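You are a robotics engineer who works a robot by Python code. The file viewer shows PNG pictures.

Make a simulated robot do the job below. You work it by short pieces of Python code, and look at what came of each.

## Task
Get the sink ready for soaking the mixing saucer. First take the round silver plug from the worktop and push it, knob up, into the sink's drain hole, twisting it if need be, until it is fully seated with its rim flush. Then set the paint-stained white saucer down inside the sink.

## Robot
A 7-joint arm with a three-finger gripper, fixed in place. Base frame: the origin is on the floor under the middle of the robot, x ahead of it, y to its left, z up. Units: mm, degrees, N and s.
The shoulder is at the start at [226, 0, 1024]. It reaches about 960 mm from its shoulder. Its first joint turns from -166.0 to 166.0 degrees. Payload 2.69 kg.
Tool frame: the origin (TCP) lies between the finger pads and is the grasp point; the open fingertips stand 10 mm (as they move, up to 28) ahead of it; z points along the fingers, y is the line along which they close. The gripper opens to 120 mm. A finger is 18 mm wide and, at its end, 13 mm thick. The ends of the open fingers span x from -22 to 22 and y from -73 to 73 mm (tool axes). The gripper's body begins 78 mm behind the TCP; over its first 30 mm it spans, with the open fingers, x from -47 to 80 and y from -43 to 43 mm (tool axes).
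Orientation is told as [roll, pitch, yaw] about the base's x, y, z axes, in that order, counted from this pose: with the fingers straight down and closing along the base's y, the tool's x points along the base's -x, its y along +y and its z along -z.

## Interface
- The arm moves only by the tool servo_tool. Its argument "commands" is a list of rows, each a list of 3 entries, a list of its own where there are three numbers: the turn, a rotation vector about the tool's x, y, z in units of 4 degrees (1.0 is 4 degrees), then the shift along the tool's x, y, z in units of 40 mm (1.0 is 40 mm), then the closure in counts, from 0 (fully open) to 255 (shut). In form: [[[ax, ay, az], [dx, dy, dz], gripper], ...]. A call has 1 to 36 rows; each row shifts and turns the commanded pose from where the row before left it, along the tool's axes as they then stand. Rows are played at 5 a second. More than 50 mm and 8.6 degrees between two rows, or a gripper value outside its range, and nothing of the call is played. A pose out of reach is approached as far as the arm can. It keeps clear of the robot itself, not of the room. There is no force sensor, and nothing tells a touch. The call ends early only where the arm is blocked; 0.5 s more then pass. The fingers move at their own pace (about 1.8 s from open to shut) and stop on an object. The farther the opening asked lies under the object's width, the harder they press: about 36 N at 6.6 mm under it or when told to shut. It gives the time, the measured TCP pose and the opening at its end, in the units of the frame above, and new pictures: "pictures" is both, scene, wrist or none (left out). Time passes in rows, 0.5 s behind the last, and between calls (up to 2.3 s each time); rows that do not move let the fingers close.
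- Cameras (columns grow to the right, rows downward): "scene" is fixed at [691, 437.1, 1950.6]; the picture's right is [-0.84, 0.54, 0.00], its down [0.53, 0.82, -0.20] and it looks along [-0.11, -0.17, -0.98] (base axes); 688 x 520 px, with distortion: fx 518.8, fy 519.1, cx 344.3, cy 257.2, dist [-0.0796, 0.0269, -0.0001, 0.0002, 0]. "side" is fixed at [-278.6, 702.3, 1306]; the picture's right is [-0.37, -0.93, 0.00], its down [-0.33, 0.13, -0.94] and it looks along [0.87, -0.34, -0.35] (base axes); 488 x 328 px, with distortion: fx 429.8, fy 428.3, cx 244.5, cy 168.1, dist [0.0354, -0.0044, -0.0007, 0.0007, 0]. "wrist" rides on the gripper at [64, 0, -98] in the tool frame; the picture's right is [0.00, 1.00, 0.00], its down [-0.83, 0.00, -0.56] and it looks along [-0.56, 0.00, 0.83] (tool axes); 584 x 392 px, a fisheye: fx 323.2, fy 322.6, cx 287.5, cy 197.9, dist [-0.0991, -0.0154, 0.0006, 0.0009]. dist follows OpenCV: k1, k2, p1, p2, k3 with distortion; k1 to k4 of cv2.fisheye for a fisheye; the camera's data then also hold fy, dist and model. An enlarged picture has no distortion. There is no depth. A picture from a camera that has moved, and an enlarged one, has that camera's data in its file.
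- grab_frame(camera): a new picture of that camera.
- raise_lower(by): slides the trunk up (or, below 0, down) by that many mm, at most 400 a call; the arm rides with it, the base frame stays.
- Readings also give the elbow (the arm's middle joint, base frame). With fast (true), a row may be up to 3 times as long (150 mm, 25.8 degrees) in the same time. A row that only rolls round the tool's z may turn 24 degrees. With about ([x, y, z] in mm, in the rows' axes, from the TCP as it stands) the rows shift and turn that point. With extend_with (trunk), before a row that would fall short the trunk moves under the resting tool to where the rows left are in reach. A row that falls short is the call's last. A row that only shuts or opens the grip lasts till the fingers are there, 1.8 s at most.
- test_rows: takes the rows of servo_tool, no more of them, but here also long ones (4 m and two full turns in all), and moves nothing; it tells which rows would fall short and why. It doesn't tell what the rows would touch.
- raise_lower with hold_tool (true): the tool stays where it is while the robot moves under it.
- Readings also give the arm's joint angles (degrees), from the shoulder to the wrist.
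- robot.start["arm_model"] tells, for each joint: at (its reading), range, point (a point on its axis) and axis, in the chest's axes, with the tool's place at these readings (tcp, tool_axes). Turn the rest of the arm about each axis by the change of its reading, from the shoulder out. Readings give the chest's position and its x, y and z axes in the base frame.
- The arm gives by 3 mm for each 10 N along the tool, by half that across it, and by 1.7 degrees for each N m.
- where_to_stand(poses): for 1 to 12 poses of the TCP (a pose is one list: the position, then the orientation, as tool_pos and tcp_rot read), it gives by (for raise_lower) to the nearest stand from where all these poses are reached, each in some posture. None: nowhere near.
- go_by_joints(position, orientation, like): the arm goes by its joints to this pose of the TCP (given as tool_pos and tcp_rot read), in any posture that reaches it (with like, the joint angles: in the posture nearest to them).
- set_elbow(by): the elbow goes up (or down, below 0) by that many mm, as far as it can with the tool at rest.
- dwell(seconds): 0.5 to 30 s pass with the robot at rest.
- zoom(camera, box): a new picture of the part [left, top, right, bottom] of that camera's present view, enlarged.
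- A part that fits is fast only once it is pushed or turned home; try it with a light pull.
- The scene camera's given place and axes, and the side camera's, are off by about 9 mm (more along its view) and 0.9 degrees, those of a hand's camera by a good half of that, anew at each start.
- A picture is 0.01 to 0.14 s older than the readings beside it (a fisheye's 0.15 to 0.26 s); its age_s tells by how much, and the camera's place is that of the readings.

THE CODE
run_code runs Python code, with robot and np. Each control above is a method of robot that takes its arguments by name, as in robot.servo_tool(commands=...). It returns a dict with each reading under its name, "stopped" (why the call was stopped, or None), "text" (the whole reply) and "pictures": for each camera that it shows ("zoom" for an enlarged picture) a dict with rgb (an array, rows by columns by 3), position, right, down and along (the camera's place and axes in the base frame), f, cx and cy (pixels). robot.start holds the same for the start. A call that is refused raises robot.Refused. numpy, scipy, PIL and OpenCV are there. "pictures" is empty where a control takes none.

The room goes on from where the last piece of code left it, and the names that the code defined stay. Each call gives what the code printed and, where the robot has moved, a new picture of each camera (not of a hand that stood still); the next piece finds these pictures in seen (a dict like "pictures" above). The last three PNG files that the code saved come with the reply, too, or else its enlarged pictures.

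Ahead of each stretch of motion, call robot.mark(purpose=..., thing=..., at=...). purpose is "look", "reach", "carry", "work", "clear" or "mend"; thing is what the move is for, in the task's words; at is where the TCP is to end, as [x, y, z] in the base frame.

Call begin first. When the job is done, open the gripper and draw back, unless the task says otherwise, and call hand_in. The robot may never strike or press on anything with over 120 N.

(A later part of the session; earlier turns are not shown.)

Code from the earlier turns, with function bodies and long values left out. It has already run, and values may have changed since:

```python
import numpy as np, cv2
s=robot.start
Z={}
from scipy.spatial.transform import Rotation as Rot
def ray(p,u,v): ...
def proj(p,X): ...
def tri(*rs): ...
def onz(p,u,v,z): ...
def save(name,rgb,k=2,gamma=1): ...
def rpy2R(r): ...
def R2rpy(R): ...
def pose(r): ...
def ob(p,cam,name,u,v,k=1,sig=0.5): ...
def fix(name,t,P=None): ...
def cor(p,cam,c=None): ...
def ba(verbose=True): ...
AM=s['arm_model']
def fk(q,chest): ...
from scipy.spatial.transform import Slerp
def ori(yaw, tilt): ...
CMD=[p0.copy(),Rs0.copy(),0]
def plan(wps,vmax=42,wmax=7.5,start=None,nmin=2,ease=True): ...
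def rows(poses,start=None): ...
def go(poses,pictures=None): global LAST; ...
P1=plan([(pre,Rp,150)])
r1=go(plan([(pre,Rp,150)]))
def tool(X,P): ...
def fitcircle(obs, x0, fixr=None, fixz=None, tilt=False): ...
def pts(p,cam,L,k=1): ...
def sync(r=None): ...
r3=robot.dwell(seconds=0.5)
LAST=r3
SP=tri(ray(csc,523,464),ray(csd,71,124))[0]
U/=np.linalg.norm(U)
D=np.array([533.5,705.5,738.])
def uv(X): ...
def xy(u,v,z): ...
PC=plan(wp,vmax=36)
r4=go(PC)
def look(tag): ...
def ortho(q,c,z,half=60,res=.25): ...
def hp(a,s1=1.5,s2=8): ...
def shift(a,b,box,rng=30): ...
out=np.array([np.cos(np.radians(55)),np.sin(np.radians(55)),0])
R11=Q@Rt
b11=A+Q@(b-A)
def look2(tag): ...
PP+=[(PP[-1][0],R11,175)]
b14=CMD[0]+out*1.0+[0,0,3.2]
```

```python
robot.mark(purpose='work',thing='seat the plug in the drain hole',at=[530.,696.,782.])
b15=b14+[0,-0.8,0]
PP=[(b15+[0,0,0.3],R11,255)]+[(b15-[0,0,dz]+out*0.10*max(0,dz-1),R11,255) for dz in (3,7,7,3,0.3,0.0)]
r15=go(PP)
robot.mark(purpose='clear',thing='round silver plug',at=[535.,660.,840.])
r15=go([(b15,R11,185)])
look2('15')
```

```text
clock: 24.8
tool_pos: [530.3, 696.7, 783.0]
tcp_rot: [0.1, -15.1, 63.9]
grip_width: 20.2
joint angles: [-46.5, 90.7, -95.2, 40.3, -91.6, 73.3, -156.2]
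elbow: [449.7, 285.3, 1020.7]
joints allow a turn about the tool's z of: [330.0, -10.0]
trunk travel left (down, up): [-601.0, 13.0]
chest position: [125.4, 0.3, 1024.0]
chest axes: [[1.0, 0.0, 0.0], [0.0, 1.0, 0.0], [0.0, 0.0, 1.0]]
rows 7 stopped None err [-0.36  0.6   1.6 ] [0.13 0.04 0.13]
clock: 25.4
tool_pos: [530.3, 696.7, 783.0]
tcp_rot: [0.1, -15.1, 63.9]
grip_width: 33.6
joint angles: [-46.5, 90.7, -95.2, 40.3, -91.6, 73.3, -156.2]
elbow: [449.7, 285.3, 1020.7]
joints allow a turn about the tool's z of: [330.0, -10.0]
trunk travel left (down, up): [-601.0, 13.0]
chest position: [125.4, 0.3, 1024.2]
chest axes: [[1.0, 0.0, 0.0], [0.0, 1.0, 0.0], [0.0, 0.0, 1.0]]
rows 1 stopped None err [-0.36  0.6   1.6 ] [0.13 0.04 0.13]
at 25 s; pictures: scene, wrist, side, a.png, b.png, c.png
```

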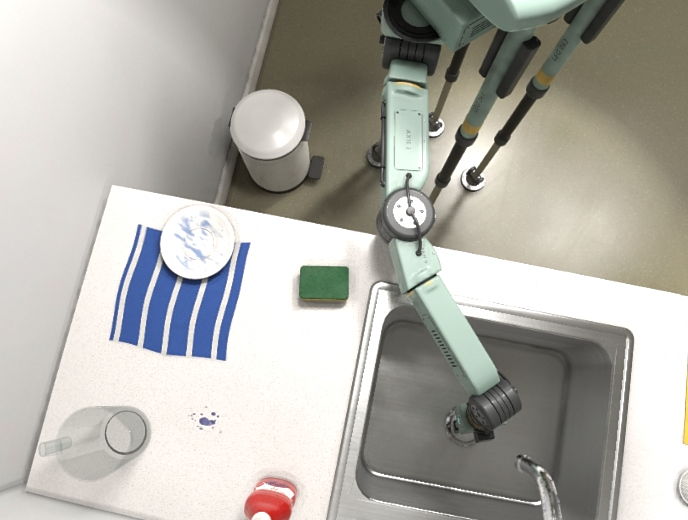

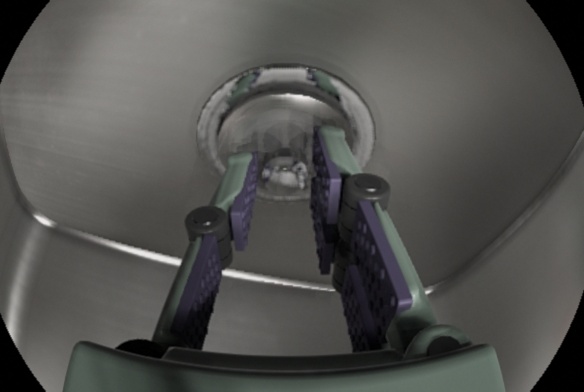

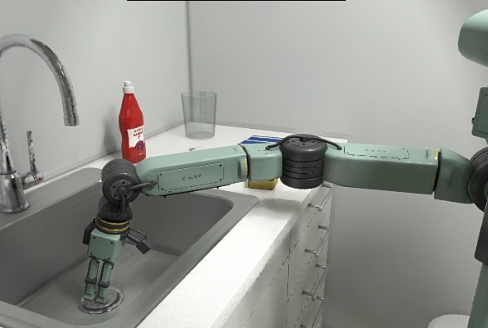

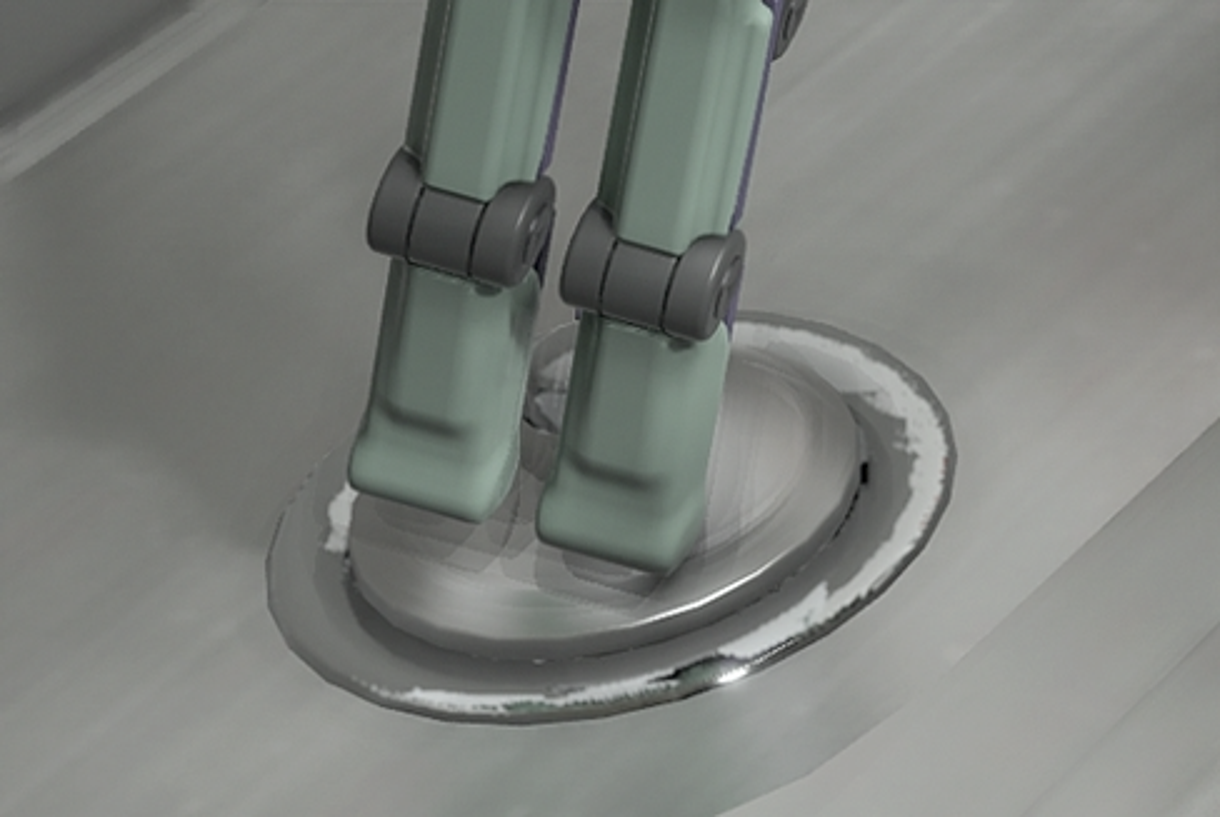

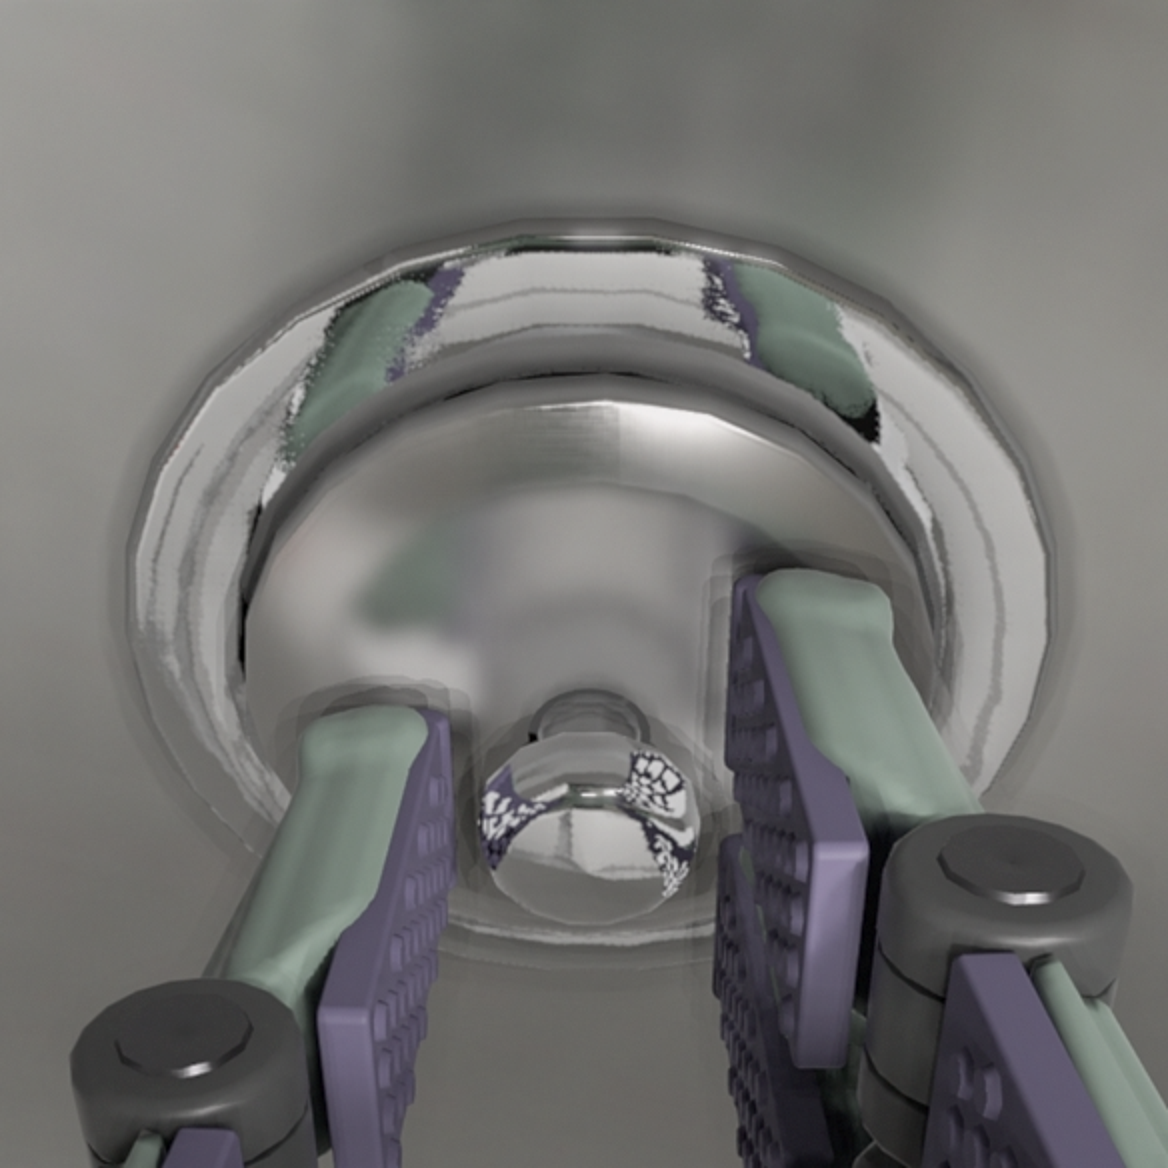

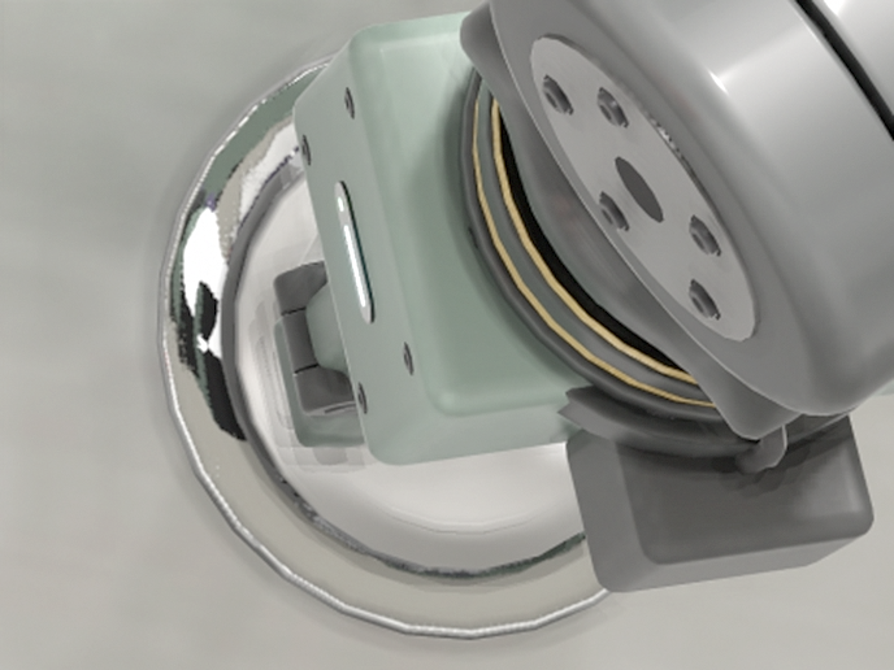

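```python
def crop(L,ox,oy,k): return [((u+.5)/k-.5+ox,(v+.5)/k-.5+oy) for u,v in L]
a1=pts(Z['sa_sc'],'scene',[(260,520),(1116,490),(720,87),(660,927),(400,212),(1010,210),(1000,780),(287,378),(1085,335),(470,885),(818,903),(293,708)],2)
a2=pts(Z['ssaucer'],'side',crop([(88,240),(1200,275),(560,96),(700,418),(250,130),(950,135),(1100,180),(300,365),(1050,372),(150,165)],40,80,3.6))
a3=pts(Z['w_towel'],'wrist',crop([(78,430),(1040,470),(550,113),(590,787),(150,625),(900,705),(752,142),(200,215),(350,757),(960,250)],150,180,6))
rim=fitcircle(a1+a2+a3,[795,78,927,73],tilt=True);print('rim',rim,fitcircle(a1+a2,[795,78,927,73]))
b1=pts(Z['sa_sc'],'scene',[(513,530),(902,510),(720,329),(695,710),(570,392),(850,385),(570,660),(840,655)],2)
b2=pts(Z['ssaucer'],'side',crop([(382,335),(888,350),(620,264),(480,278),(790,285)],40,80,3.6))
print('ring',fitcircle(b1+b2,[795,78,915,33]))
C=rim[0][:3]
for n,x,y,w in [('d1',(624,220),(1036,282),(218,377)),('d2',(669,224),(1031,302),(244,344)),('d3',(973,373),None,(585,195)),('d4',(803,641),None,(740,401)),('d5',(647,530),(625,323),(542,456)),('s1',(422,410),(803,203),(308,582)),('s2',(452,662),(482,208),(562,650)),('s3',(460,280),(975,195),(180,527))]:
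    rs=[ray(*pts(Z['sa_sc'],'scene',[x],2)[0]),ray(*pts(Z['w_towel'],'wrist',crop([w],150,180,6))[0])]
    if y: rs.append(ray(*pts(Z['ssaucer'],'side',crop([y],40,80,3.6))[0]))
    X,e=tri(*rs);print(n,'r',np.hypot(*(X-C)[:2]).round(1),'z',X[2],e)
print('corner',tri(ray(cor(Z['sc_towel'],'scene'),119.3,19.8),ray(cor(Z['sd_towel'],'side'),468.5,107.3)),'t1',tri(ray(cor(Z['sc_towel'],'scene'),388.8,130.3),ray(cor(Z['sd_towel'],'side'),349,177.7)))
ft=pts(Z['ssaucer'],'side',crop([(470,433),(540,450),(620,458),(700,459),(780,449),(835,437)],40,80,3.6))
for z in (908,909): print('foot',[np.hypot(*(onz(*f,z)-C)[:2]).round(1) for f in ft])
e0,e1=onz(cor(Z['sa_sc'],'scene'),252,0.5,907.5),onz(cor(Z['sa_sc'],'scene'),687,84,907.5)
print('saucer uv',uv(C),'edge',uv(e0),uv(e1))
```

```text
rim (array([794.89,  78.21, 928.06,  75.55,  -0.41,   0.46]), 0.61) (array([794.99,  77.95, 927.92,  75.28]), 0.53)
ring (array([794.88,  77.81, 914.57,  34.54]), 0.21)
d1 r 55.7 z 921.9 [0.2, 0.3, 0.3]
d2 r 53.6 z 921.2 [0.3, 0.1, 0.3]
d3 r 53.5 z 921.4 [0.0, 0.0]
d4 r 28.0 z 913.9 [0.0, 0.0]
d5 r 11.2 z 913.6 [0.2, 0.2, 0.1]
s1 r 53.7 z 920.9 [0.5, 0.7, 1.0]
s2 r 50.0 z 919.1 [1.1, 0.5, 1.1]
s3 r 62.0 z 925.1 [2.0, 1.4, 0.9]
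corner (array([ 885.2, -136.8,  906.8]), [0.3, 0.3]) t1 (array([706.5, 132.6, 907.6]), [0.1, 0.1])
foot [np.float64(32.1), np.float64(32.2), np.float64(31.8), np.float64(32.0), np.float64(31.9), np.float64(33.2)]
foot [np.float64(34.4), np.float64(35.0), np.float64(34.8), np.float64(34.9), np.float64(34.3), np.float64(34.9)]
saucer uv [-628.   -259.69  928.06] edge [-690.48 -347.85  907.5 ] [-528.21 -347.61  907.5 ]
at 25 s; pictures: none, as the robot has not moved
```

```python
LIM=np.array(AM['range'],float)
def jac(q,ch):
    p,R,P_,A_=fk(q,ch)
    return p,R,np.vstack([np.cross(A_,p-P_).T,A_.T*200]),P_
def ik(q,p,R,ch,it=30,null=None):
    q=np.array(q,float)
    for i in range(it):
        p1,R1,J,P_=jac(q,ch)
        e=np.r_[p-p1,Rot.from_matrix(R@R1.T).as_rotvec()*200]
        if np.linalg.norm(e)<.05: break
        dq=J.T@np.linalg.solve(J@J.T+np.eye(6)*25,e);dq*=min(1,.3/np.abs(dq).max())
        q=np.clip(q+np.degrees(dq),LIM[:,0],LIM[:,1])
    return q,np.linalg.norm(e)
ch0=np.array([126.8,-0.2,1023.])
q=np.array(s['joint angles'])
def follow(q,poses,ch,p=None,R=None,sub=3):
    p,R=fk(q,ch)[:2];out=[]
    for pp,RR,g in poses:
        sl=Slerp([0,1],Rot.from_matrix([R,RR]))
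        for t in np.arange(1,sub+1)/sub: q,e=ik(q,p+(pp-p)*t,sl(t).as_matrix(),ch)
        p,R=pp,RR;out.append((q.copy(),e))
    return out
print(follow(q,P1,ch0)[-1],r1['joint angles'])
print(follow(np.array(r3['joint angles']),PC,ch0)[-1],r4['joint angles'])
ZR=912.;ZF=737.
def sdist(X):
    # distance from points to the worktop with its basin
    W=np.atleast_2d(uv(X));u,v,z=W.T
    rc=45;cu,cv_,hu,hv=6.5,-37,238.5,187
    t=np.clip((ZR-z)/175,0,1)*12
    a=np.abs(u-cu)-(hu-t-rc);b=np.abs(v-cv_)-(hv-t-rc)
    ins=rc-(np.hypot(np.maximum(a,0),np.maximum(b,0))+np.minimum(np.maximum(a,b),0))
    fr=-347.7-v
    h=np.maximum(np.maximum(ins,fr),0)
    top=np.where((ins>-45)&(fr<0),ZR,907.5)
    d=np.where(z>top,np.hypot(h,z-top),np.where(h>0,h,z-top))
    return np.where(ins>0,np.minimum(d,z-ZF),d)
def seg(a,b,n=14): return a+(b-a)*np.linspace(0,1,n)[:,None]
BODY=np.array([[x,y,z] for x in(-40,38) for y in(-43,43) for z in(-78,-110,-142)]+[[x,y,z] for x in(60,82) for y in(-17,17) for z in(-82,-125)]+[[-50,y,z] for y in(-20,20) for z in(-85,-140)],float)
def clear(q,ch):
    p,R,P_,_=fk(q,ch);sh,el,wr=P_[1],P_[3],P_[5]
    return dict(fore=sdist(seg(el,wr,30)).min()-45,wrist=sdist(wr).min()-55,neck=sdist(seg(wr,p-R[:,2]*150,5)).min()-42,elbow=sdist(el).min()-65,upper=sdist(seg(sh,el)).min()-55,body=sdist(p+BODY@R.T).min(),spout=min(np.linalg.norm(seg(el,wr)-SP,axis=1).min()-60,np.linalg.norm(p+BODY@R.T-SP,axis=1).min()-15))
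def sori(yaw,al): # fingers point along yaw, al below level; two fingers on top, camera at left
    c,s_=np.cos(np.radians(yaw)),np.sin(np.radians(yaw));a=np.radians(al)
    z=np.array([c*np.cos(a),s_*np.cos(a),-np.sin(a)]);x=np.array([-s_,c,0.]);return np.stack([x,np.cross(z,x),z],1)
def swivels(q,p,R,ch,n=60,st=3):
    res=[]
    for sg in(1,-1):
        qq=q.copy();prev=None
        for i in range(n):
            J=jac(qq,ch)[2];nv=np.linalg.svd(J)[2][-1]
            if prev is None: nv=nv*sg*np.sign(nv[2])
            elif nv@prev<0: nv=-nv
            prev=nv;q2=qq+nv*st
            if (q2<LIM[:,0]).any() or (q2>LIM[:,1]).any(): break
            qq,e=ik(q2,p,R,ch)
            if e>1: break
            res.append(qq.copy())
    return res
def tcp_for(c,yaw,al,zf):
    R=sori(yaw,al);d=np.array([np.cos(np.radians(yaw)),np.sin(np.radians(yaw)),0])
    mid=np.array([c[0],c[1],zf+19.5])-d*74   # rim point between the pads, 12 mm behind the tips
    return mid-R[:,2]*15,R
ch1=np.array([126.,0,1036.])
import itertools,time
t0=time.time();RES=[]
for al in(24,30,36,42):
    best=[]
    for (u,v),yaw in itertools.product([(135,-115),(135,-70),(135,-20),(100,-90),(60,-115),(130,35)],(105,120,135,150)):
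        p,R=tcp_for(xy(u,v,0),yaw,al,ZF);w=p-R[:,2]*235
        sh=ch1+[100,0,0];L=np.linalg.norm(w-sh)
        if L>712: continue
        n=(w-sh)/L;up=np.array([0,0,1.])-n*n[2];up/=np.linalg.norm(up);rt=np.cross(n,up)
        row=[]
        for sw in(0,30,60):
            el=(sh+w)/2+np.sqrt(361.7**2-L*L/4)*(up*np.cos(np.radians(sw))+rt*np.sin(np.radians(sw)))
            row.append(round(min(sdist(seg(el,w,30)).min()-45,sdist(w).min()-55,sdist(seg(w,p-R[:,2]*150,5)).min()-42)))
        B=p+BODY@R.T
        best.append((row[0],row,u,v,yaw,round(L),'body',round(sdist(B).min()),'plug',round(np.linalg.norm(np.vstack([seg(p+R[:,2]*27,w,20)])-(D+[0,0,24]),axis=1).min())))
    best.sort(key=lambda x:-x[0]);print(al);[print('  ',b) for b in best[:6]]
```

```text
(array([   1.48,  112.6 ,  -78.21,   80.68,  -78.35,   92.62, -142.15]), np.float64(0.013114988344234227)) [2.4, 110.3, -79.0, 83.3, -80.3, 90.8, -141.1]
(array([ -47.  ,   92.33,  -93.65,   39.11,  -90.96,   75.43, -159.28]), np.float64(0.022419904484467335)) [-47.1, 92.3, -93.9, 38.8, -90.6, 75.3, -159.3]
24
   (1, [1, -16, -40], 135, -70, 135, 680, 'body', 18, 'plug', 73)
   (-2, [-2, -11, -37], 135, -20, 120, 655, 'body', 18, 'plug', 57)
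   (-6, [-6, -18, -44], 135, -115, 135, 637, 'body', 18, 'plug', 117)
   (-9, [-9, -11, -33], 130, 35, 105, 643, 'body', 18, 'plug', 39)
   (-10, [-10, -17, -35], 130, 35, 120, 706, 'body', 18, 'plug', 20)
   (-21, [-21, -24, -44], 135, -70, 120, 608, 'body', 13, 'plug', 103)
30
   (17, [17, 3, -20], 135, -70, 135, 676, 'body', 29, 'plug', 75)
   (14, [14, 9, -16], 135, -20, 120, 654, 'body', 29, 'plug', 58)
   (8, [8, 3, -23], 135, -115, 135, 633, 'body', 18, 'plug', 118)
   (8, [8, 6, -12], 130, 35, 105, 645, 'body', 29, 'plug', 42)
   (8, [8, 2, -16], 130, 35, 120, 706, 'body', 29, 'plug', 26)
   (6, [6, 2, -15], 135, -115, 150, 707, 'body', 29, 'plug', 86)
36
   (32, [32, 23, 2], 135, -70, 135, 674, 'body', 39, 'plug', 77)
   (28, [28, 26, 4], 135, -20, 120, 656, 'body', 39, 'plug', 60)
   (25, [25, 21, 4], 135, -115, 150, 702, 'body', 39, 'plug', 89)
   (24, [24, 22, 7], 130, 35, 105, 650, 'body', 39, 'plug', 45)
   (21, [21, 20, -1], 135, -115, 135, 631, 'body', 19, 'plug', 119)
   (21, [21, 18, 2], 130, 35, 120, 707, 'body', 39, 'plug', 32)
42
   (45, [45, 42, 23], 135, -70, 135, 674, 'body', 50, 'plug', 79)
   (43, [43, 40, 23], 135, -20, 120, 660, 'body', 50, 'plug', 62)
   (41, [41, 37, 22], 135, -115, 150, 698, 'body', 50, 'plug', 93)
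   (39, [39, 38, 23], 130, 35, 105, 658, 'body', 50, 'plug', 48)
   (34, [34, 33, 19], 135, -115, 135, 631, 'body', 20, 'plug', 121)
   (32, [32, 29, 17], 130, 35, 120, 711, 'body', 50, 'plug', 37)
at 25 s; pictures: none, as the robot has not moved
```

```python
def swiv(q,ch):
    P_=fk(q,ch)[2];sh,el,w=P_[1],P_[3],P_[5];n=(w-sh)/np.linalg.norm(w-sh);up=np.array([0,0,1.])-n*n[2];up/=np.linalg.norm(up);rt=np.cross(n,up)
    return np.degrees(np.arctan2((el-sh)@rt,(el-sh)@up))
def report(q,poses,ch,every=2):
    F=follow(q,poses,ch)
    for i,((qq,e),ps) in enumerate(zip(F,poses)):
        if i%every==0 or i==len(F)-1:
            c=clear(qq,ch);k=min(c,key=c.get)
            print(i,uv(ps[0]).round(),qq.round(),'e%.1f'%e,'sw%.0f'%swiv(qq,ch),k,round(c[k]),'fore',round(c['fore']))
    return F[-1][0]
def slerp(A_,B_,t): return Slerp([0,1],Rot.from_matrix([A_,B_]))(t).as_matrix()
sync();qn=np.array(LAST['joint angles']);chn=np.array(LAST['chest position'])
SC=np.array([794.9,78.1,907.5])
pg,Rg=tcp_for(SC,45,23,907.5);print(pg)
preS=pg-Rg[:,2]*60+[0,0,4]
R_=CMD[1]
wA=[(CMD[0]+[-2,-5,35],R_,170),(np.array([545,620,900.]),ori(60,17),170),(np.array([575,480,1015.]),slerp(R_,Rg,.2),170),(np.array([620,220,1030.]),slerp(R_,Rg,.68),170),(preS+[-15,10,25],slerp(R_,Rg,.97),170),(preS,Rg,170)]
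PA=plan(wA);q1=report(qn,PA,chn)
print('carry')
q2=follow(q1,[(pg,Rg,255)],chn)[-1][0]
pf,Rf=tcp_for(xy(130,-55,0),130,38,ZF)
wB=[(pg+[-3,0,45],Rg,255),(xy(-480,-300,1030),sori(62,25),255),(xy(-250,-190,1030),sori(95,28),255),(xy(-40,-100,975),sori(122,34),255),(pf+[0,0,110]-U*20,sori(129,38),255),(pf+[0,0,28],Rf,255)]
PB=plan(wB,start=[pg,Rg,255],vmax=36,wmax=6);q3=report(q2,PB,chn)
```

```text
[732.81  16.01 932.86]
0 [ -4. -10. 796.] [ -46.   92.  -95.   42.  -91.   74. -155.] e0.0 sw85 elbow 60 fore 71
2 [-27. -27. 857.] [ -38.   97.  -93.   54.  -90.   78. -149.] e0.0 sw84 spout 60 fore 116
4 [-80. -60. 914.] [ -25.  103.  -90.   72.  -88.   80. -140.] e0.0 sw83 body 82 fore 153
6 [-132.  -93.  976.] [ -12.  106.  -83.   84.  -85.   80. -133.] e0.0 sw84 body 113 fore 186
8 [-186. -129. 1015.] [   0.  107.  -76.   95.  -82.   78. -126.] e0.0 sw86 body 140 fore 209
10 [-240. -166. 1022.] [  15.  104.  -71.  109.  -85.   72. -114.] e0.0 sw89 body 141 fore 218
12 [-295. -206. 1026.] [  29.  100.  -66.  120.  -88.   68. -103.] e0.0 sw93 body 137 fore 226
14 [-352. -247. 1029.] [ 42.  93. -63. 130. -91.  65. -94.] e0.0 sw99 body 131 fore 233
16 [-412. -288. 1030.] [ 55.  86. -61. 136. -92.  62. -89.] e0.0 sw106 body 129 fore 242
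18 [-483. -338. 1024.] [ 69.  77. -60. 138. -89.  62. -93.] e0.0 sw115 body 142 fore 258
20 [-557. -385. 1008.] [ 80.  68. -61. 136. -86.  63. -99.] e0.0 sw122 body 157 fore 277
22 [-611. -406.  985.] [  86.   62.  -64.  132.  -88.   61. -100.] e0.0 sw126 body 162 fore 279
24 [-628. -403.  960.] [  87.   59.  -68.  131.  -91.   60. -101.] e0.0 sw128 body 150 fore 263
carry
0 [-628. -348.  945.] [ 79.  59. -70. 128. -99.  56. -96.] e0.0 sw126 body 93 fore 207
2 [-620. -349.  989.] [ 76.  64. -65. 127. -93.  58. -95.] e0.0 sw125 body 115 fore 234
4 [-567. -333. 1016.] [ 72.  68. -62. 129. -89.  59. -92.] e0.0 sw123 body 121 fore 239
6 [-495. -306. 1029.] [ 65.  72. -61. 132. -89.  58. -86.] e0.0 sw120 body 120 fore 230
8 [-437. -281. 1030.] [ 58.  74. -62. 132. -88.  57. -86.] e0.0 sw118 body 117 fore 213
10 [-380. -254. 1030.] [ 49.  76. -63. 130. -87.  56. -87.] e0.0 sw116 body 118 fore 192
12 [-323. -225. 1030.] [ 40.  78. -64. 126. -85.  55. -90.] e0.0 sw114 body 120 fore 169
14 [-266. -197. 1030.] [ 30.  79. -65. 120. -82.  55. -94.] e0.0 sw113 body 121 fore 144
16 [-207. -172. 1027.] [ 20.  81. -65. 113. -80.  56. -99.] e0.0 sw111 body 120 fore 121
18 [-146. -146. 1016.] [   9.   82.  -67.  106.  -78.   56. -104.] e0.0 sw110 elbow 92 fore 95
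20 [ -88. -122.  998.] [  -1.   82.  -68.   96.  -76.   58. -112.] e0.0 sw110 elbow 56 fore 70
22 [ -40. -100.  975.] [ -11.   82.  -68.   84.  -72.   61. -122.] e0.0 sw111 elbow 32 fore 50
24 [ -2. -77. 932.] [ -19.   81.  -70.   74.  -72.   62. -130.] e0.0 sw111 elbow 14 fore 33
26 [ 25. -62. 874.] [ -25.   78.  -72.   65.  -72.   63. -138.] e0.0 sw112 elbow -6 fore 13
28 [ 41. -61. 817.] [ -28.   74.  -73.   61.  -73.   61. -143.] e0.0 sw112 elbow -27 fore -15
30 [ 45. -63. 794.] [ -28.   72.  -74.   60.  -73.   60. -145.] e0.0 sw113 elbow -32 fore -27
at 25 s; pictures: none, as the robot has not moved
```

```python
def setsw(q,ch,target):
    p,R=fk(q,ch)[:2];c=swivels(q,p,R,ch,n=90)+[q]
    return min(c,key=lambda x:abs(swiv(x,ch)-target))
print('A: raise at the start')
qa=setsw(qn,chn,0);print(qa.round(),swiv(qa,chn))
qa=report(qa,PA,chn,4);qa=follow(qa,[(pg,Rg,255)],chn)[-1][0];report(qa,PB,chn,4)
print('B: raise at the saucer')
qb=setsw(q1,chn,0);print(qb.round(),swiv(qb,chn),fk(qb,chn)[2][3]);qb=follow(qb,[(pg,Rg,255)],chn)[-1][0];report(qb,PB,chn,4)
print('C: raise over the sink')
qc=follow(q2,PB[:21],chn)[-1][0];print(fk(qc,chn)[2][3]);qc=setsw(qc,chn,0);print(qc.round(),swiv(qc,chn),fk(qc,chn)[2][3]);_=report(qc,PB[21:],chn,2)
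```

```text
A: raise at the start
[ -55.  106. -146.   40.  -39.   57. -164.] 32.43963826360338
0 [ -4. -10. 796.] [ -55.  108. -146.   42.  -38.   58. -164.] e0.0 sw32 spout 67 fore 103
4 [-80. -60. 914.] [ -33.  124. -125.   72.  -54.   58. -148.] e2.8 sw44 body 80 fore 196
8 [-186. -129. 1015.] [   3.  124.  -90.   95.  -65.   62. -131.] e0.0 sw63 body 140 fore 268
12 [-295. -206. 1026.] [  37.  123.  -78.  120.  -70.   44. -108.] e0.0 sw65 body 137 fore 251
16 [-412. -288. 1030.] [ 68. 115. -72. 136. -75.  31. -94.] e0.0 sw72 body 129 fore 243
20 [-557. -385. 1008.] [  91.   95.  -75.  136.  -68.   35. -108.] e0.0 sw91 body 157 fore 277
24 [-628. -403.  960.] [  95.   88.  -84.  131.  -72.   29. -107.] e0.0 sw94 body 150 fore 263
0 [-628. -348.  945.] [ 85.  94. -90. 128. -81.  21. -97.] e0.0 sw87 body 93 fore 207
4 [-567. -333. 1016.] [  82.   95.  -78.  129.  -69.   31. -100.] e0.0 sw90 body 121 fore 239
8 [-437. -281. 1030.] [ 68. 101. -76. 132. -68.  29. -95.] e0.0 sw85 body 117 fore 214
12 [-323. -225. 1030.] [ 48. 101. -77. 126. -65.  31. -99.] e0.0 sw86 body 120 fore 188
16 [-207. -172. 1027.] [  26.  100.  -78.  113.  -61.   37. -107.] e0.0 sw88 body 120 fore 175
20 [ -88. -122.  998.] [   3.   96.  -81.   96.  -59.   45. -119.] e0.0 sw92 body 98 fore 133
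24 [ -2. -77. 932.] [ -17.   90.  -83.   74.  -57.   54. -135.] e0.0 sw96 elbow 62 fore 81
28 [ 41. -61. 817.] [ -26.   81.  -86.   61.  -58.   54. -147.] e0.0 sw98 elbow 3 fore 10
30 [ 45. -63. 794.] [ -27.   79.  -87.   60.  -59.   53. -148.] e0.0 sw98 fore -9 fore -9
B: raise at the saucer
[  94.  115.  -97.  131.    1.   12. -171.] 64.9712469856078 [ 235.4  -330.45 1170.35]
0 [-628. -348.  945.] [  83.  114. -100.  128.    2.    5. -170.] e0.0 sw64 body 93 fore 207
4 [-567. -333. 1016.] [  85.  123.  -90.  129.    6.   14. -165.] e0.0 sw60 body 121 fore 239
8 [-437. -281. 1030.] [  73.  124.  -84.  132.   -6.   13. -149.] e0.5 sw60 body 117 fore 213
12 [-323. -225. 1030.] [  51.  124.  -87.  126.  -10.   16. -145.] e0.0 sw60 body 120 fore 188
16 [-207. -172. 1027.] [  27.  123.  -93.  113.  -12.   22. -146.] e0.0 sw60 body 120 fore 190
20 [ -88. -122.  998.] [   2.  118. -102.   96.  -15.   31. -148.] e0.0 sw61 body 98 fore 167
24 [ -2. -77. 932.] [ -18.  108. -108.   74.  -19.   42. -154.] e0.0 sw65 body 77 fore 119
28 [ 41. -61. 817.] [ -29.   96. -112.   61.  -22.   44. -162.] e0.0 sw68 fore 36 fore 36
30 [ 45. -63. 794.] [ -30.   94. -112.   60.  -23.   43. -163.] e0.0 sw69 fore 19 fore 19
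C: raise over the sink
[583.32  40.22 990.23]
[   1.  124. -107.   96.   -1.   31. -158.] 54.195762918255454 [ 531.65   31.18 1214.23]
0 [ -62. -111.  987.] [  -5.  121. -109.   90.   -3.   34. -159.] e0.0 sw55 body 96 fore 159
2 [-20. -88. 957.] [ -16.  116. -113.   79.   -6.   40. -160.] e0.0 sw56 body 88 fore 137
4 [ 14. -67. 903.] [ -25.  109. -117.   69.   -8.   43. -163.] e0.0 sw57 body 71 fore 101
6 [ 34. -61. 844.] [ -29.  103. -119.   63.  -10.   44. -166.] e0.0 sw59 wrist 58 fore 61
8 [ 44. -62. 800.] [ -31.   98. -120.   60.  -11.   42. -169.] e0.0 sw60 fore 30 fore 30
9 [ 45. -63. 794.] [ -31.   98. -120.   60.  -11.   42. -169.] e0.0 sw60 fore 25 fore 25
at 25 s; pictures: none, as the robot has not moved
```

```python
def clear(q,ch):
    p,R,P_,A_=fk(q,ch);sh,el,wr=P_[1],P_[3],P_[5]
    fa=seg(wr,wr-A_[4]*310,30);ua=seg(sh,sh+A_[2]*310)
    return dict(fore=sdist(fa).min()-45,wrist=sdist(wr).min()-55,neck=sdist(seg(wr,p-R[:,2]*150,5)).min()-42,elbow=sdist(el).min()-65,upper=sdist(ua).min()-55,body=sdist(p+BODY@R.T).min(),spout=min(np.linalg.norm(fa-SP,axis=1).min()-60,np.linalg.norm(p+BODY@R.T-SP,axis=1).min()-15))
qf0=np.array([-31,98,-120,60,-11,42,-169.])
FL=np.diag([-1.,-1,1])
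t0=time.time()
for flip in(0,1):
  for al in(30,38):
    best=[]
    for (u,v),yaw in [((135,-70),135),((135,-55),130),((135,-20),120),((135,-20),128),((130,10),115),((135,-95),142),((135,-45),135)]:
        p,R=tcp_for(xy(u,v,0),yaw,al,ZF)
        q0=qf0.copy()+[0,0,15,0,-20,0,25]
        if flip: R=R@FL;q0[6]+=180
        q0,e=ik(q0,p,R,chn)
        if e>1: continue
        c=[(min(clear(x,chn).values()),x) for x in swivels(q0,p,R,chn,n=30,st=5)+[q0]]
        cl,x=max(c,key=lambda t:t[0]);cc=clear(x,chn)
        best.append((round(cl),min(cc,key=cc.get),u,v,yaw,'sw',round(swiv(x,chn)),x.round(),'fore',round(cc['fore'])))
    best.sort(key=lambda x:-x[0]);print('flip',flip,'al',al);[print('  ',b) for b in best]
```

```text
flip 0 al 30
   (-23, 'fore', 130, 10, 115, 'sw', 66, array([ -30.,   91., -117.,   61.,   -7.,   26., -171.]), 'fore', -23)
   (-27, 'fore', 135, -20, 120, 'sw', 68, array([ -28.,   90., -115.,   63.,  -11.,   29., -171.]), 'fore', -27)
   (-39, 'fore', 135, -20, 128, 'sw', 80, array([ -32.,   83., -104.,   47.,  -24.,   47., -172.]), 'fore', -39)
   (-41, 'fore', 135, -55, 130, 'sw', 80, array([ -28.,   84., -105.,   58.,  -25.,   43., -171.]), 'fore', -41)
   (-48, 'fore', 135, -70, 135, 'sw', 87, array([ -29.,   81.,  -99.,   54.,  -31.,   51., -171.]), 'fore', -48)
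flip 0 al 38
   (25, 'fore', 130, 10, 115, 'sw', 47, array([ -37.,  100., -133.,   59.,    7.,   28., -170.]), 'fore', 25)
   (21, 'fore', 135, -20, 120, 'sw', 50, array([ -35.,  100., -130.,   62.,    3.,   31., -172.]), 'fore', 21)
   (7, 'fore', 135, -20, 128, 'sw', 61, array([ -37.,   92., -120.,   47.,  -11.,   46., -171.]), 'fore', 7)
   (6, 'fore', 135, -55, 130, 'sw', 61, array([ -33.,   95., -120.,   58.,  -12.,   41., -171.]), 'fore', 6)
   (-1, 'fore', 135, -70, 135, 'sw', 68, array([ -32.,   91., -114.,   55.,  -19.,   48., -171.]), 'fore', -1)
   (-3, 'fore', 135, -45, 135, 'sw', 71, array([ -37.,   88., -111.,   43.,  -22.,   55., -172.]), 'fore', -3)
   (-10, 'fore', 135, -95, 142, 'sw', 78, array([ -33.,   86., -105.,   51.,  -30.,   57., -172.]), 'fore', -10)
flip 1 al 30
   (8, 'fore', 130, 10, 115, 'sw', 35, array([ -40.,  102., -145.,   61.,   47.,   31.,  -21.]), 'fore', 8)
   (7, 'fore', 135, -20, 120, 'sw', 34, array([ -40.,  104., -146.,   63.,   46.,   35.,  -23.]), 'fore', 7)
   (1, 'fore', 135, -20, 128, 'sw', 34, array([ -43.,   98., -147.,   47.,   36.,   49.,  -16.]), 'fore', 1)
   (0, 'fore', 135, -55, 130, 'sw', 34, array([ -40.,  102., -146.,   58.,   39.,   45.,  -22.]), 'fore', 0)
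   (0, 'fore', 135, -95, 142, 'sw', 35, array([ -42.,   98., -145.,   49.,   30.,   59.,  -21.]), 'fore', 0)
   (-1, 'fore', 135, -70, 135, 'sw', 35, array([ -41.,  100., -146.,   54.,   35.,   51.,  -21.]), 'fore', -1)
   (-2, 'fore', 135, -45, 135, 'sw', 34, array([ -44.,   96., -146.,   42.,   32.,   57.,  -17.]), 'fore', -2)
flip 1 al 38
   (37, 'fore', 130, 10, 115, 'sw', 34, array([ -43.,  105., -146.,   59.,   30.,   30.,   -3.]), 'fore', 37)
   (35, 'fore', 135, -20, 120, 'sw', 34, array([ -41.,  106., -145.,   62.,   29.,   33.,   -6.]), 'fore', 35)
   (31, 'fore', 135, -55, 130, 'sw', 32, array([ -42.,  105., -147.,   58.,   29.,   43.,  -11.]), 'fore', 31)
   (30, 'fore', 135, -95, 142, 'sw', 33, array([ -44.,  102., -147.,   51.,   24.,   56.,  -15.]), 'fore', 30)
   (29, 'fore', 135, -70, 135, 'sw', 34, array([ -42.,  103., -146.,   55.,   25.,   49.,  -12.]), 'fore', 29)
   (28, 'fore', 135, -20, 128, 'sw', 35, array([ -44.,  100., -145.,   47.,   22.,   47.,   -5.]), 'fore', 28)
   (27, 'fore', 135, -45, 135, 'sw', 35, array([ -45.,   98., -146.,   43.,   22.,   55.,   -8.]), 'fore', 27)
at 25 s; pictures: none, as the robot has not moved
```

```python
for al in(38,42):
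    best=[]
    for (u,v),yaw in [((135,10),115),((135,10),108),((135,35),108),((135,35),102),((135,40),114),((135,-10),112),((110,40),105),((135,25),111)]:
        p,R=tcp_for(xy(u,v,0),yaw,al,ZF)
        q0,e=ik(qf0+[0,0,15,0,-20,0,25],p,R,chn)
        if e>1: continue
        c=[(min(clear(x,chn).values()),x) for x in swivels(q0,p,R,chn,n=30,st=4)+[q0]]
        cl,x=max(c,key=lambda t:t[0]);cc=clear(x,chn)
        at60=min(c,key=lambda t:abs(swiv(t[1],chn)-58))[0]
        best.append((round(cl),min(cc,key=cc.get),u,v,yaw,'sw',round(swiv(x,chn)),x.round(),'at58',round(at60)))
    best.sort(key=lambda x:-x[0]);print('al',al);[print('  ',b) for b in best]
```

```text
al 38
   (37, 'fore', 135, 35, 108, 'sw', 39, array([ -42.,  103., -141.,   59.,   20.,   22., -172.]), 'at58', 21)
   (36, 'fore', 135, 25, 111, 'sw', 42, array([ -40.,  102., -137.,   58.,   14.,   25., -171.]), 'at58', 19)
   (32, 'fore', 135, 40, 114, 'sw', 43, array([ -43.,   98., -138.,   47.,   12.,   34., -171.]), 'at58', 17)
   (32, 'fore', 110, 40, 105, 'sw', 40, array([ -39.,  104., -139.,   63.,   20.,   19., -172.]), 'at58', 14)
   (30, 'fore', 135, 35, 102, 'sw', 37, array([ -42.,  106., -142.,   66.,   25.,   13., -172.]), 'at58', 18)
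   (29, 'fore', 135, 10, 115, 'sw', 46, array([ -38.,  100., -134.,   58.,    8.,   28., -170.]), 'at58', 16)
   (28, 'fore', 135, 10, 108, 'sw', 42, array([ -38.,  105., -137.,   67.,   16.,   17., -171.]), 'at58', 19)
   (26, 'fore', 135, -10, 112, 'sw', 45, array([ -36.,  104., -134.,   69.,   13.,   19., -172.]), 'at58', 17)
al 42
   (50, 'body', 135, 40, 114, 'sw', 33, array([ -47.,  100., -146.,   45.,   17.,   37., -168.]), 'at58', 30)
   (49, 'fore', 135, 10, 115, 'sw', 36, array([ -43.,  104., -143.,   56.,   16.,   31., -170.]), 'at58', 31)
   (49, 'fore', 135, 35, 108, 'sw', 33, array([ -46.,  105., -146.,   57.,   19.,   25., -166.]), 'at58', 34)
   (49, 'fore', 110, 40, 105, 'sw', 32, array([ -43.,  107., -147.,   61.,   22.,   22., -167.]), 'at58', 28)
   (49, 'fore', 135, 25, 111, 'sw', 33, array([ -45.,  105., -146.,   56.,   19.,   28., -169.]), 'at58', 33)
   (42, 'fore', 135, 10, 108, 'sw', 32, array([ -44.,  109., -146.,   66.,   24.,   21., -171.]), 'at58', 29)
   (42, 'fore', 135, 35, 102, 'sw', 32, array([ -46.,  108., -146.,   64.,   19.,   16., -161.]), 'at58', 29)
   (39, 'fore', 135, -10, 112, 'sw', 36, array([ -41.,  108., -142.,   67.,   18.,   22., -170.]), 'at58', 29)
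at 25 s; pictures: none, as the robot has not moved
```

```python
sync()
Rg=sori(45,24);Vd=np.array([np.cos(np.pi/4),np.sin(np.pi/4),0])
Tt=SC-Vd*62+[0,0,13.0];W0=18;G0=217
pg=Tt-Rg@np.array([0,-W0/2,27.5]);preS=pg-Vd*34+[0,0,7];print(pg,preS)
R_=CMD[1]
wA=[(CMD[0]+[-2,-5,38],R_,185),(np.array([545,620,900.]),ori(60,17),185),(np.array([580,480,1010.]),slerp(R_,Rg,.2),190),(np.array([630,230,1025.]),slerp(R_,Rg,.7),205),(preS+[-20,22,30],slerp(R_,Rg,.98),G0),(preS,Rg,G0)]
PA=plan(wA,vmax=44);PA+=[PA[-1]];q1=report(qn,PA,chn,3)
tr=robot.test_rows(commands=rows(PA))['text'];print(tr)
for p,R,g in PA[-9:]: 
    tip=p+R@[0,-22,27];print(uv(tip).round(),np.hypot(*(tip-SC)[:2]).round())
if 'every row' in tr:
    robot.mark(purpose='reach',thing='paint-stained white saucer',at=[float(x) for x in pg.round()])
    r16=go(PA)
    Z['w16']=robot.zoom(camera='wrist',box=[150,20,450,320])['pictures']['zoom']
    Z['sd16']=robot.zoom(camera='side',box=[275,115,385,188])['pictures']['zoom']
    Z['sdp']=robot.zoom(camera='side',box=[74,278,128,318])['pictures']['zoom']
    save('a.png',Z['w16']['rgb'],2);save('b.png',Z['sd16']['rgb'],2.5);save('c.png',Z['sdp']['rgb'],1.6,.8)
```

```text
[735.88  19.08 939.91] [711.84  -4.96 946.91]
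0 [ -4. -10. 797.] [ -46.   92.  -95.   42.  -91.   74. -156.] e0.0 sw85 elbow 61 fore 74
3 [-60. -47. 891.] [ -31.  101.  -92.   65.  -89.   79. -144.] e0.0 sw83 body 81 fore 147
6 [-147.  -99.  985.] [  -9.  107.  -81.   87.  -84.   79. -131.] e0.0 sw85 body 118 fore 199
9 [-232. -153. 1015.] [  12.  105.  -72.  105.  -84.   73. -117.] e0.0 sw88 body 137 fore 214
12 [-310. -206. 1022.] [ 31.  98. -67. 122. -90.  66. -99.] e0.0 sw94 body 131 fore 222
15 [-394. -262. 1025.] [ 50.  89. -63. 133. -95.  62. -86.] e0.0 sw103 body 121 fore 229
18 [-503. -330. 1011.] [ 70.  76. -63. 137. -93.  60. -89.] e0.0 sw114 body 126 fore 243
21 [-606. -377.  971.] [ 83.  64. -68. 132. -93.  57. -95.] e0.0 sw123 body 131 fore 247
24 [-628. -377.  947.] [ 84.  61. -71. 130. -94.  56. -98.] e0.0 sw124 body 122 fore 234
every row is in reach
[-431. -270.  992.] 198.0
[-467. -293.  987.] 165.0
[-505. -317.  979.] 135.0
[-544. -338.  968.] 115.0
[-579. -354.  955.] 106.0
[-606. -362.  940.] 104.0
[-622. -362.  923.] 102.0
[-628. -361.  916.] 102.0
[-628. -361.  916.] 102.0
clock: 30.6
tool_pos: [712.0, -5.2, 943.5]
tcp_rot: [66.3, 0.4, -44.9]
grip_width: 18.2
joint angles: [84.6, 60.1, -71.4, 129.7, -94.0, 56.5, -99.0]
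elbow: [290.8, -312.7, 860.1]
joints allow a turn about the tool's z of: [270.0, -70.0]
trunk travel left (down, up): [-601.0, 13.0]
chest position: [124.6, -0.0, 1026.2]
chest axes: [[1.0, 0.0, 0.0], [0.0, 1.0, 0.0], [0.0, 0.0, 1.0]]
rows 25 stopped None err [ 0.16 -0.24 -3.41] [0.49 0.07 0.1 ]
at 31 s; pictures: scene, wrist, side, a.png, b.png, c.png
```

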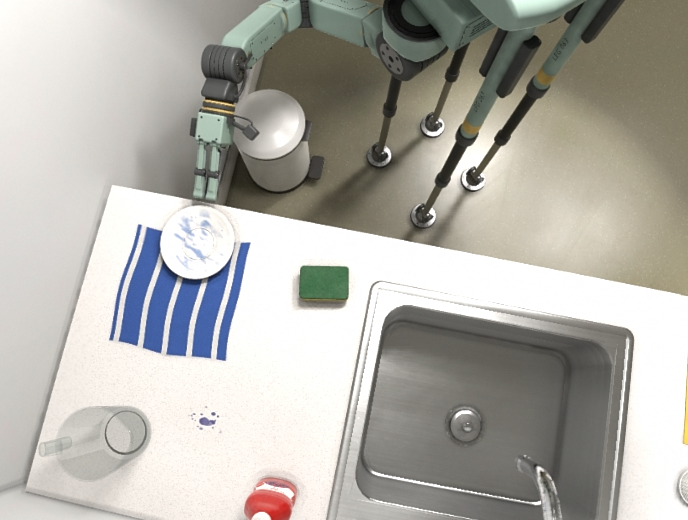

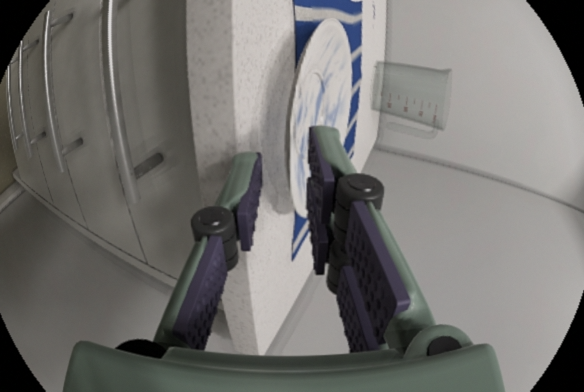

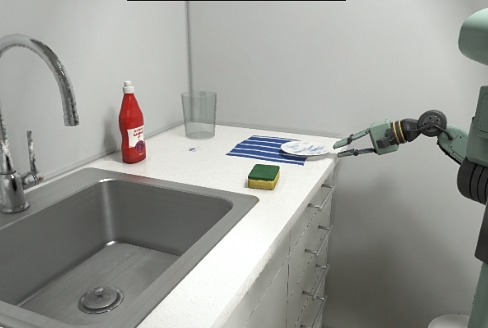

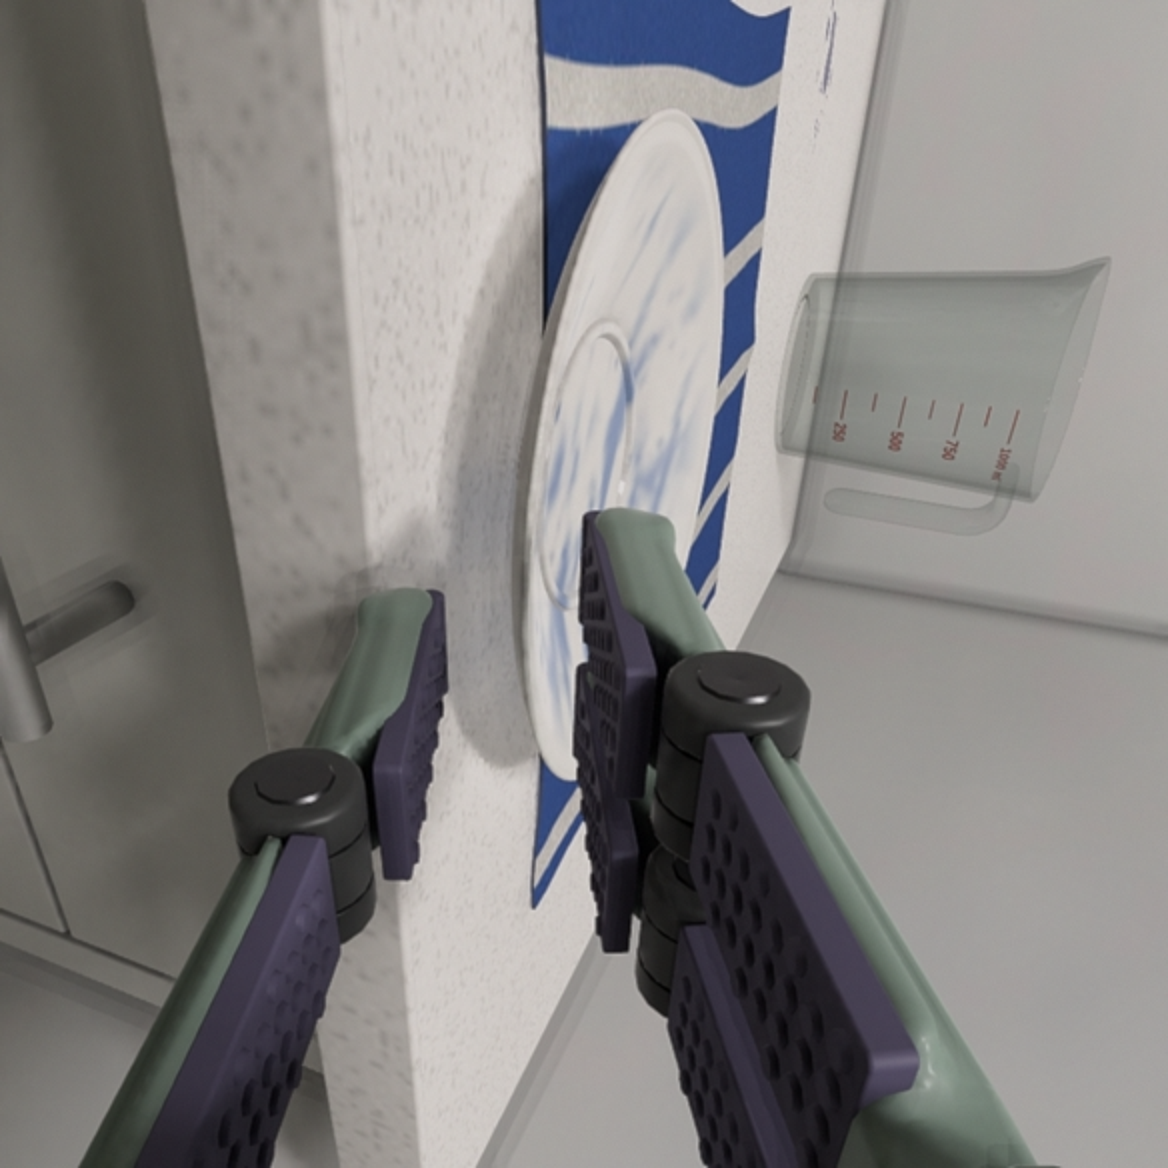

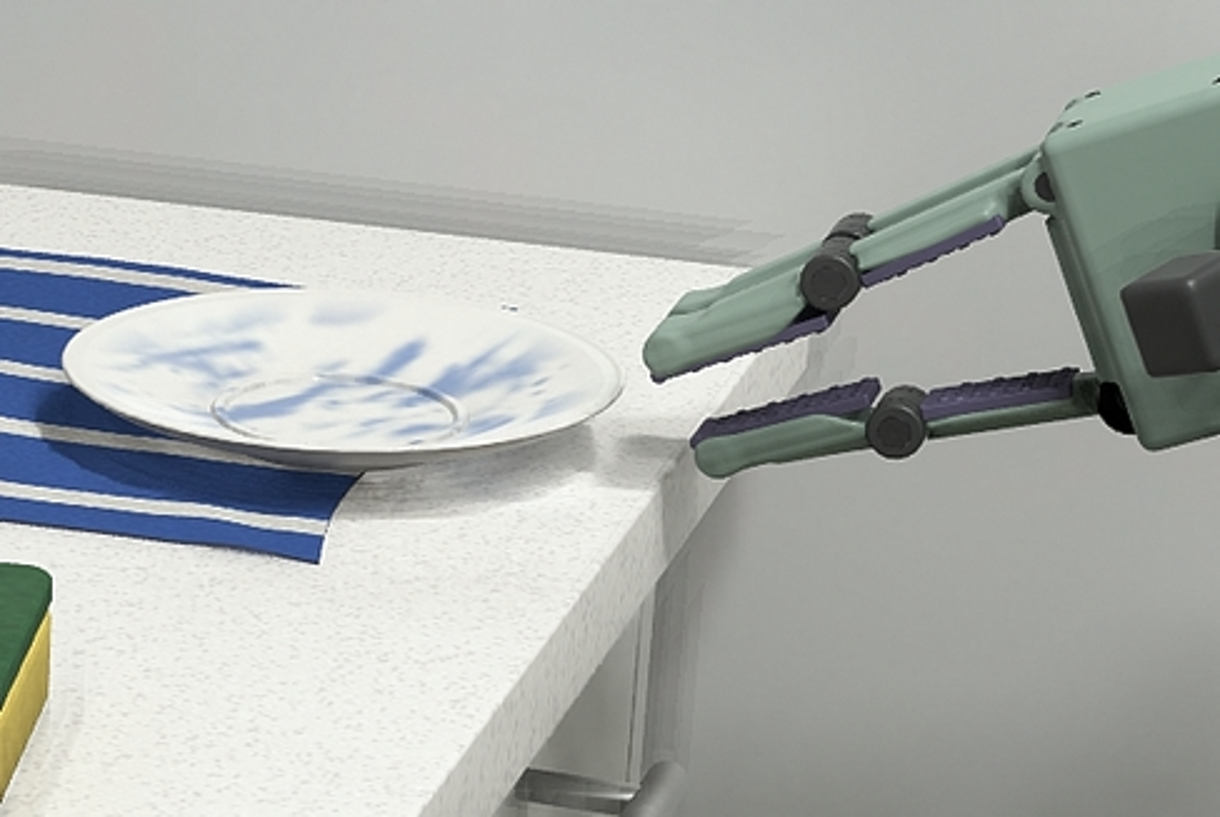

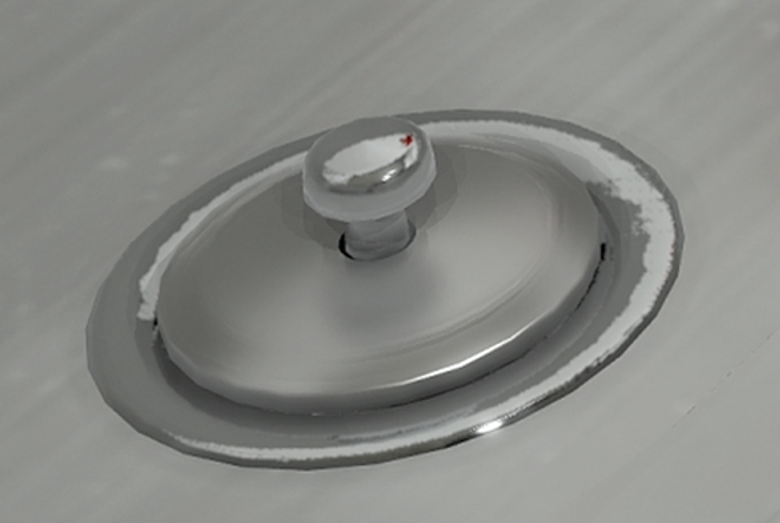

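```python
P16=pose(r16)
Z['w16z']=robot.zoom(camera='wrist',box=[205,110,345,250])['pictures']['zoom']
Z['sc16']=robot.zoom(camera='scene',box=[150,150,260,240])['pictures']['zoom']
Z['sd16z']=robot.zoom(camera='side',box=[318,132,372,168])['pictures']['zoom']
rw=pts(Z['w16'],'wrist',[(672,110),(640,130),(604,195),(570,285),(543,380),(528,500),(525,620),(535,730),(565,779),(700,130),(718,200),(724,290),(716,420),(697,530)],2)
print('rim by wrist',fitcircle(rw,[795,78,928,75.4],fixr=75.4),fitcircle(rw+a1+a2,[795,78,928,75.4]))
qw=cor(Z['w16'],'wrist')
ed=[ray(*p) for p in pts(Z['w16'],'wrist',[(327,5),(345,300),(362,570),(402,900),(417,1160)],2)]
for z in (906,907.5,909): print(z,[uv(o+d*(z-o[2])/d[2])[1].round(1) for o,d in ed])
for n,u,v in (('thumb pad corner',443,595),('upper pad corner',584,515)):
    o,d=ray(*pts(Z['w16'],'wrist',[(u,v)],2)[0]);ot=tool(o,P16);dt=P16[1].T@d;x=9 if n[0]=='t' else 22
    print(n,ot+dt*(x-ot[0])/dt[0])
X,e=tri(ray(*pts(Z['w16'],'wrist',[(443,595)],2)[0]),ray(*pts(Z['sd16'],'side',[(693,445)],2.5)[0]));print(X,tool(X,P16),e)
o,d=ray(*pts(Z['sd16'],'side',[(720,478)],2.5)[0]);ot=tool(o,P16);dt=P16[1].T@d;Xt=ot+dt*(8-ot[0])/dt[0];print('thumb low point by side',Xt,P16[0]+P16[1]@Xt)
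o,d=ray(*pts(Z['sd16'],'side',[(693,445)],2.5)[0]);ot=tool(o,P16);dt=P16[1].T@d;Xt=ot+dt*(9-ot[0])/dt[0];print('thumb pad by side',Xt,P16[0]+P16[1]@Xt)
print('model pad tip',P16[0]+P16[1]@[0,-9.1,27.5],'box corner',P16[0]+P16[1]@[0,-22.1,27.5])
save('a.png',Z['w16z']['rgb'],1.8);save('b.png',Z['sd16z']['rgb'],2.2);save('c.png',Z['sc16']['rgb'],1.3,1.5)
```

```text
rim by wrist (array([801.67,  77.14, 926.72,  75.4 ]), 0.32) (array([796.04,  77.09, 927.76,  74.79]), 1.12)
906 [np.float64(-344.8), np.float64(-347.4), np.float64(-350.4), np.float64(-348.5), np.float64(-353.9)]
907.5 [np.float64(-347.1), np.float64(-349.7), np.float64(-352.6), np.float64(-350.8), np.float64(-356.1)]
909 [np.float64(-349.4), np.float64(-351.9), np.float64(-354.8), np.float64(-353.0), np.float64(-358.2)]
thumb pad corner [ 9.   -8.74 24.04]
upper pad corner [22.   12.18 23.47]
[720.8  15.  922.5] [  7.88 -11.03  27.25] [2.0, 2.0]
thumb low point by side [  8.  -23.5  23.6] [714.76   9.21 912.55]
thumb pad by side [  9.   -12.81  27.14] [719.42  15.22 920.92]
model pad tip [727.1   10.14 924.11] box corner [723.35   6.5  912.21]
at 31 s; pictures: a.png, b.png, c.png
```

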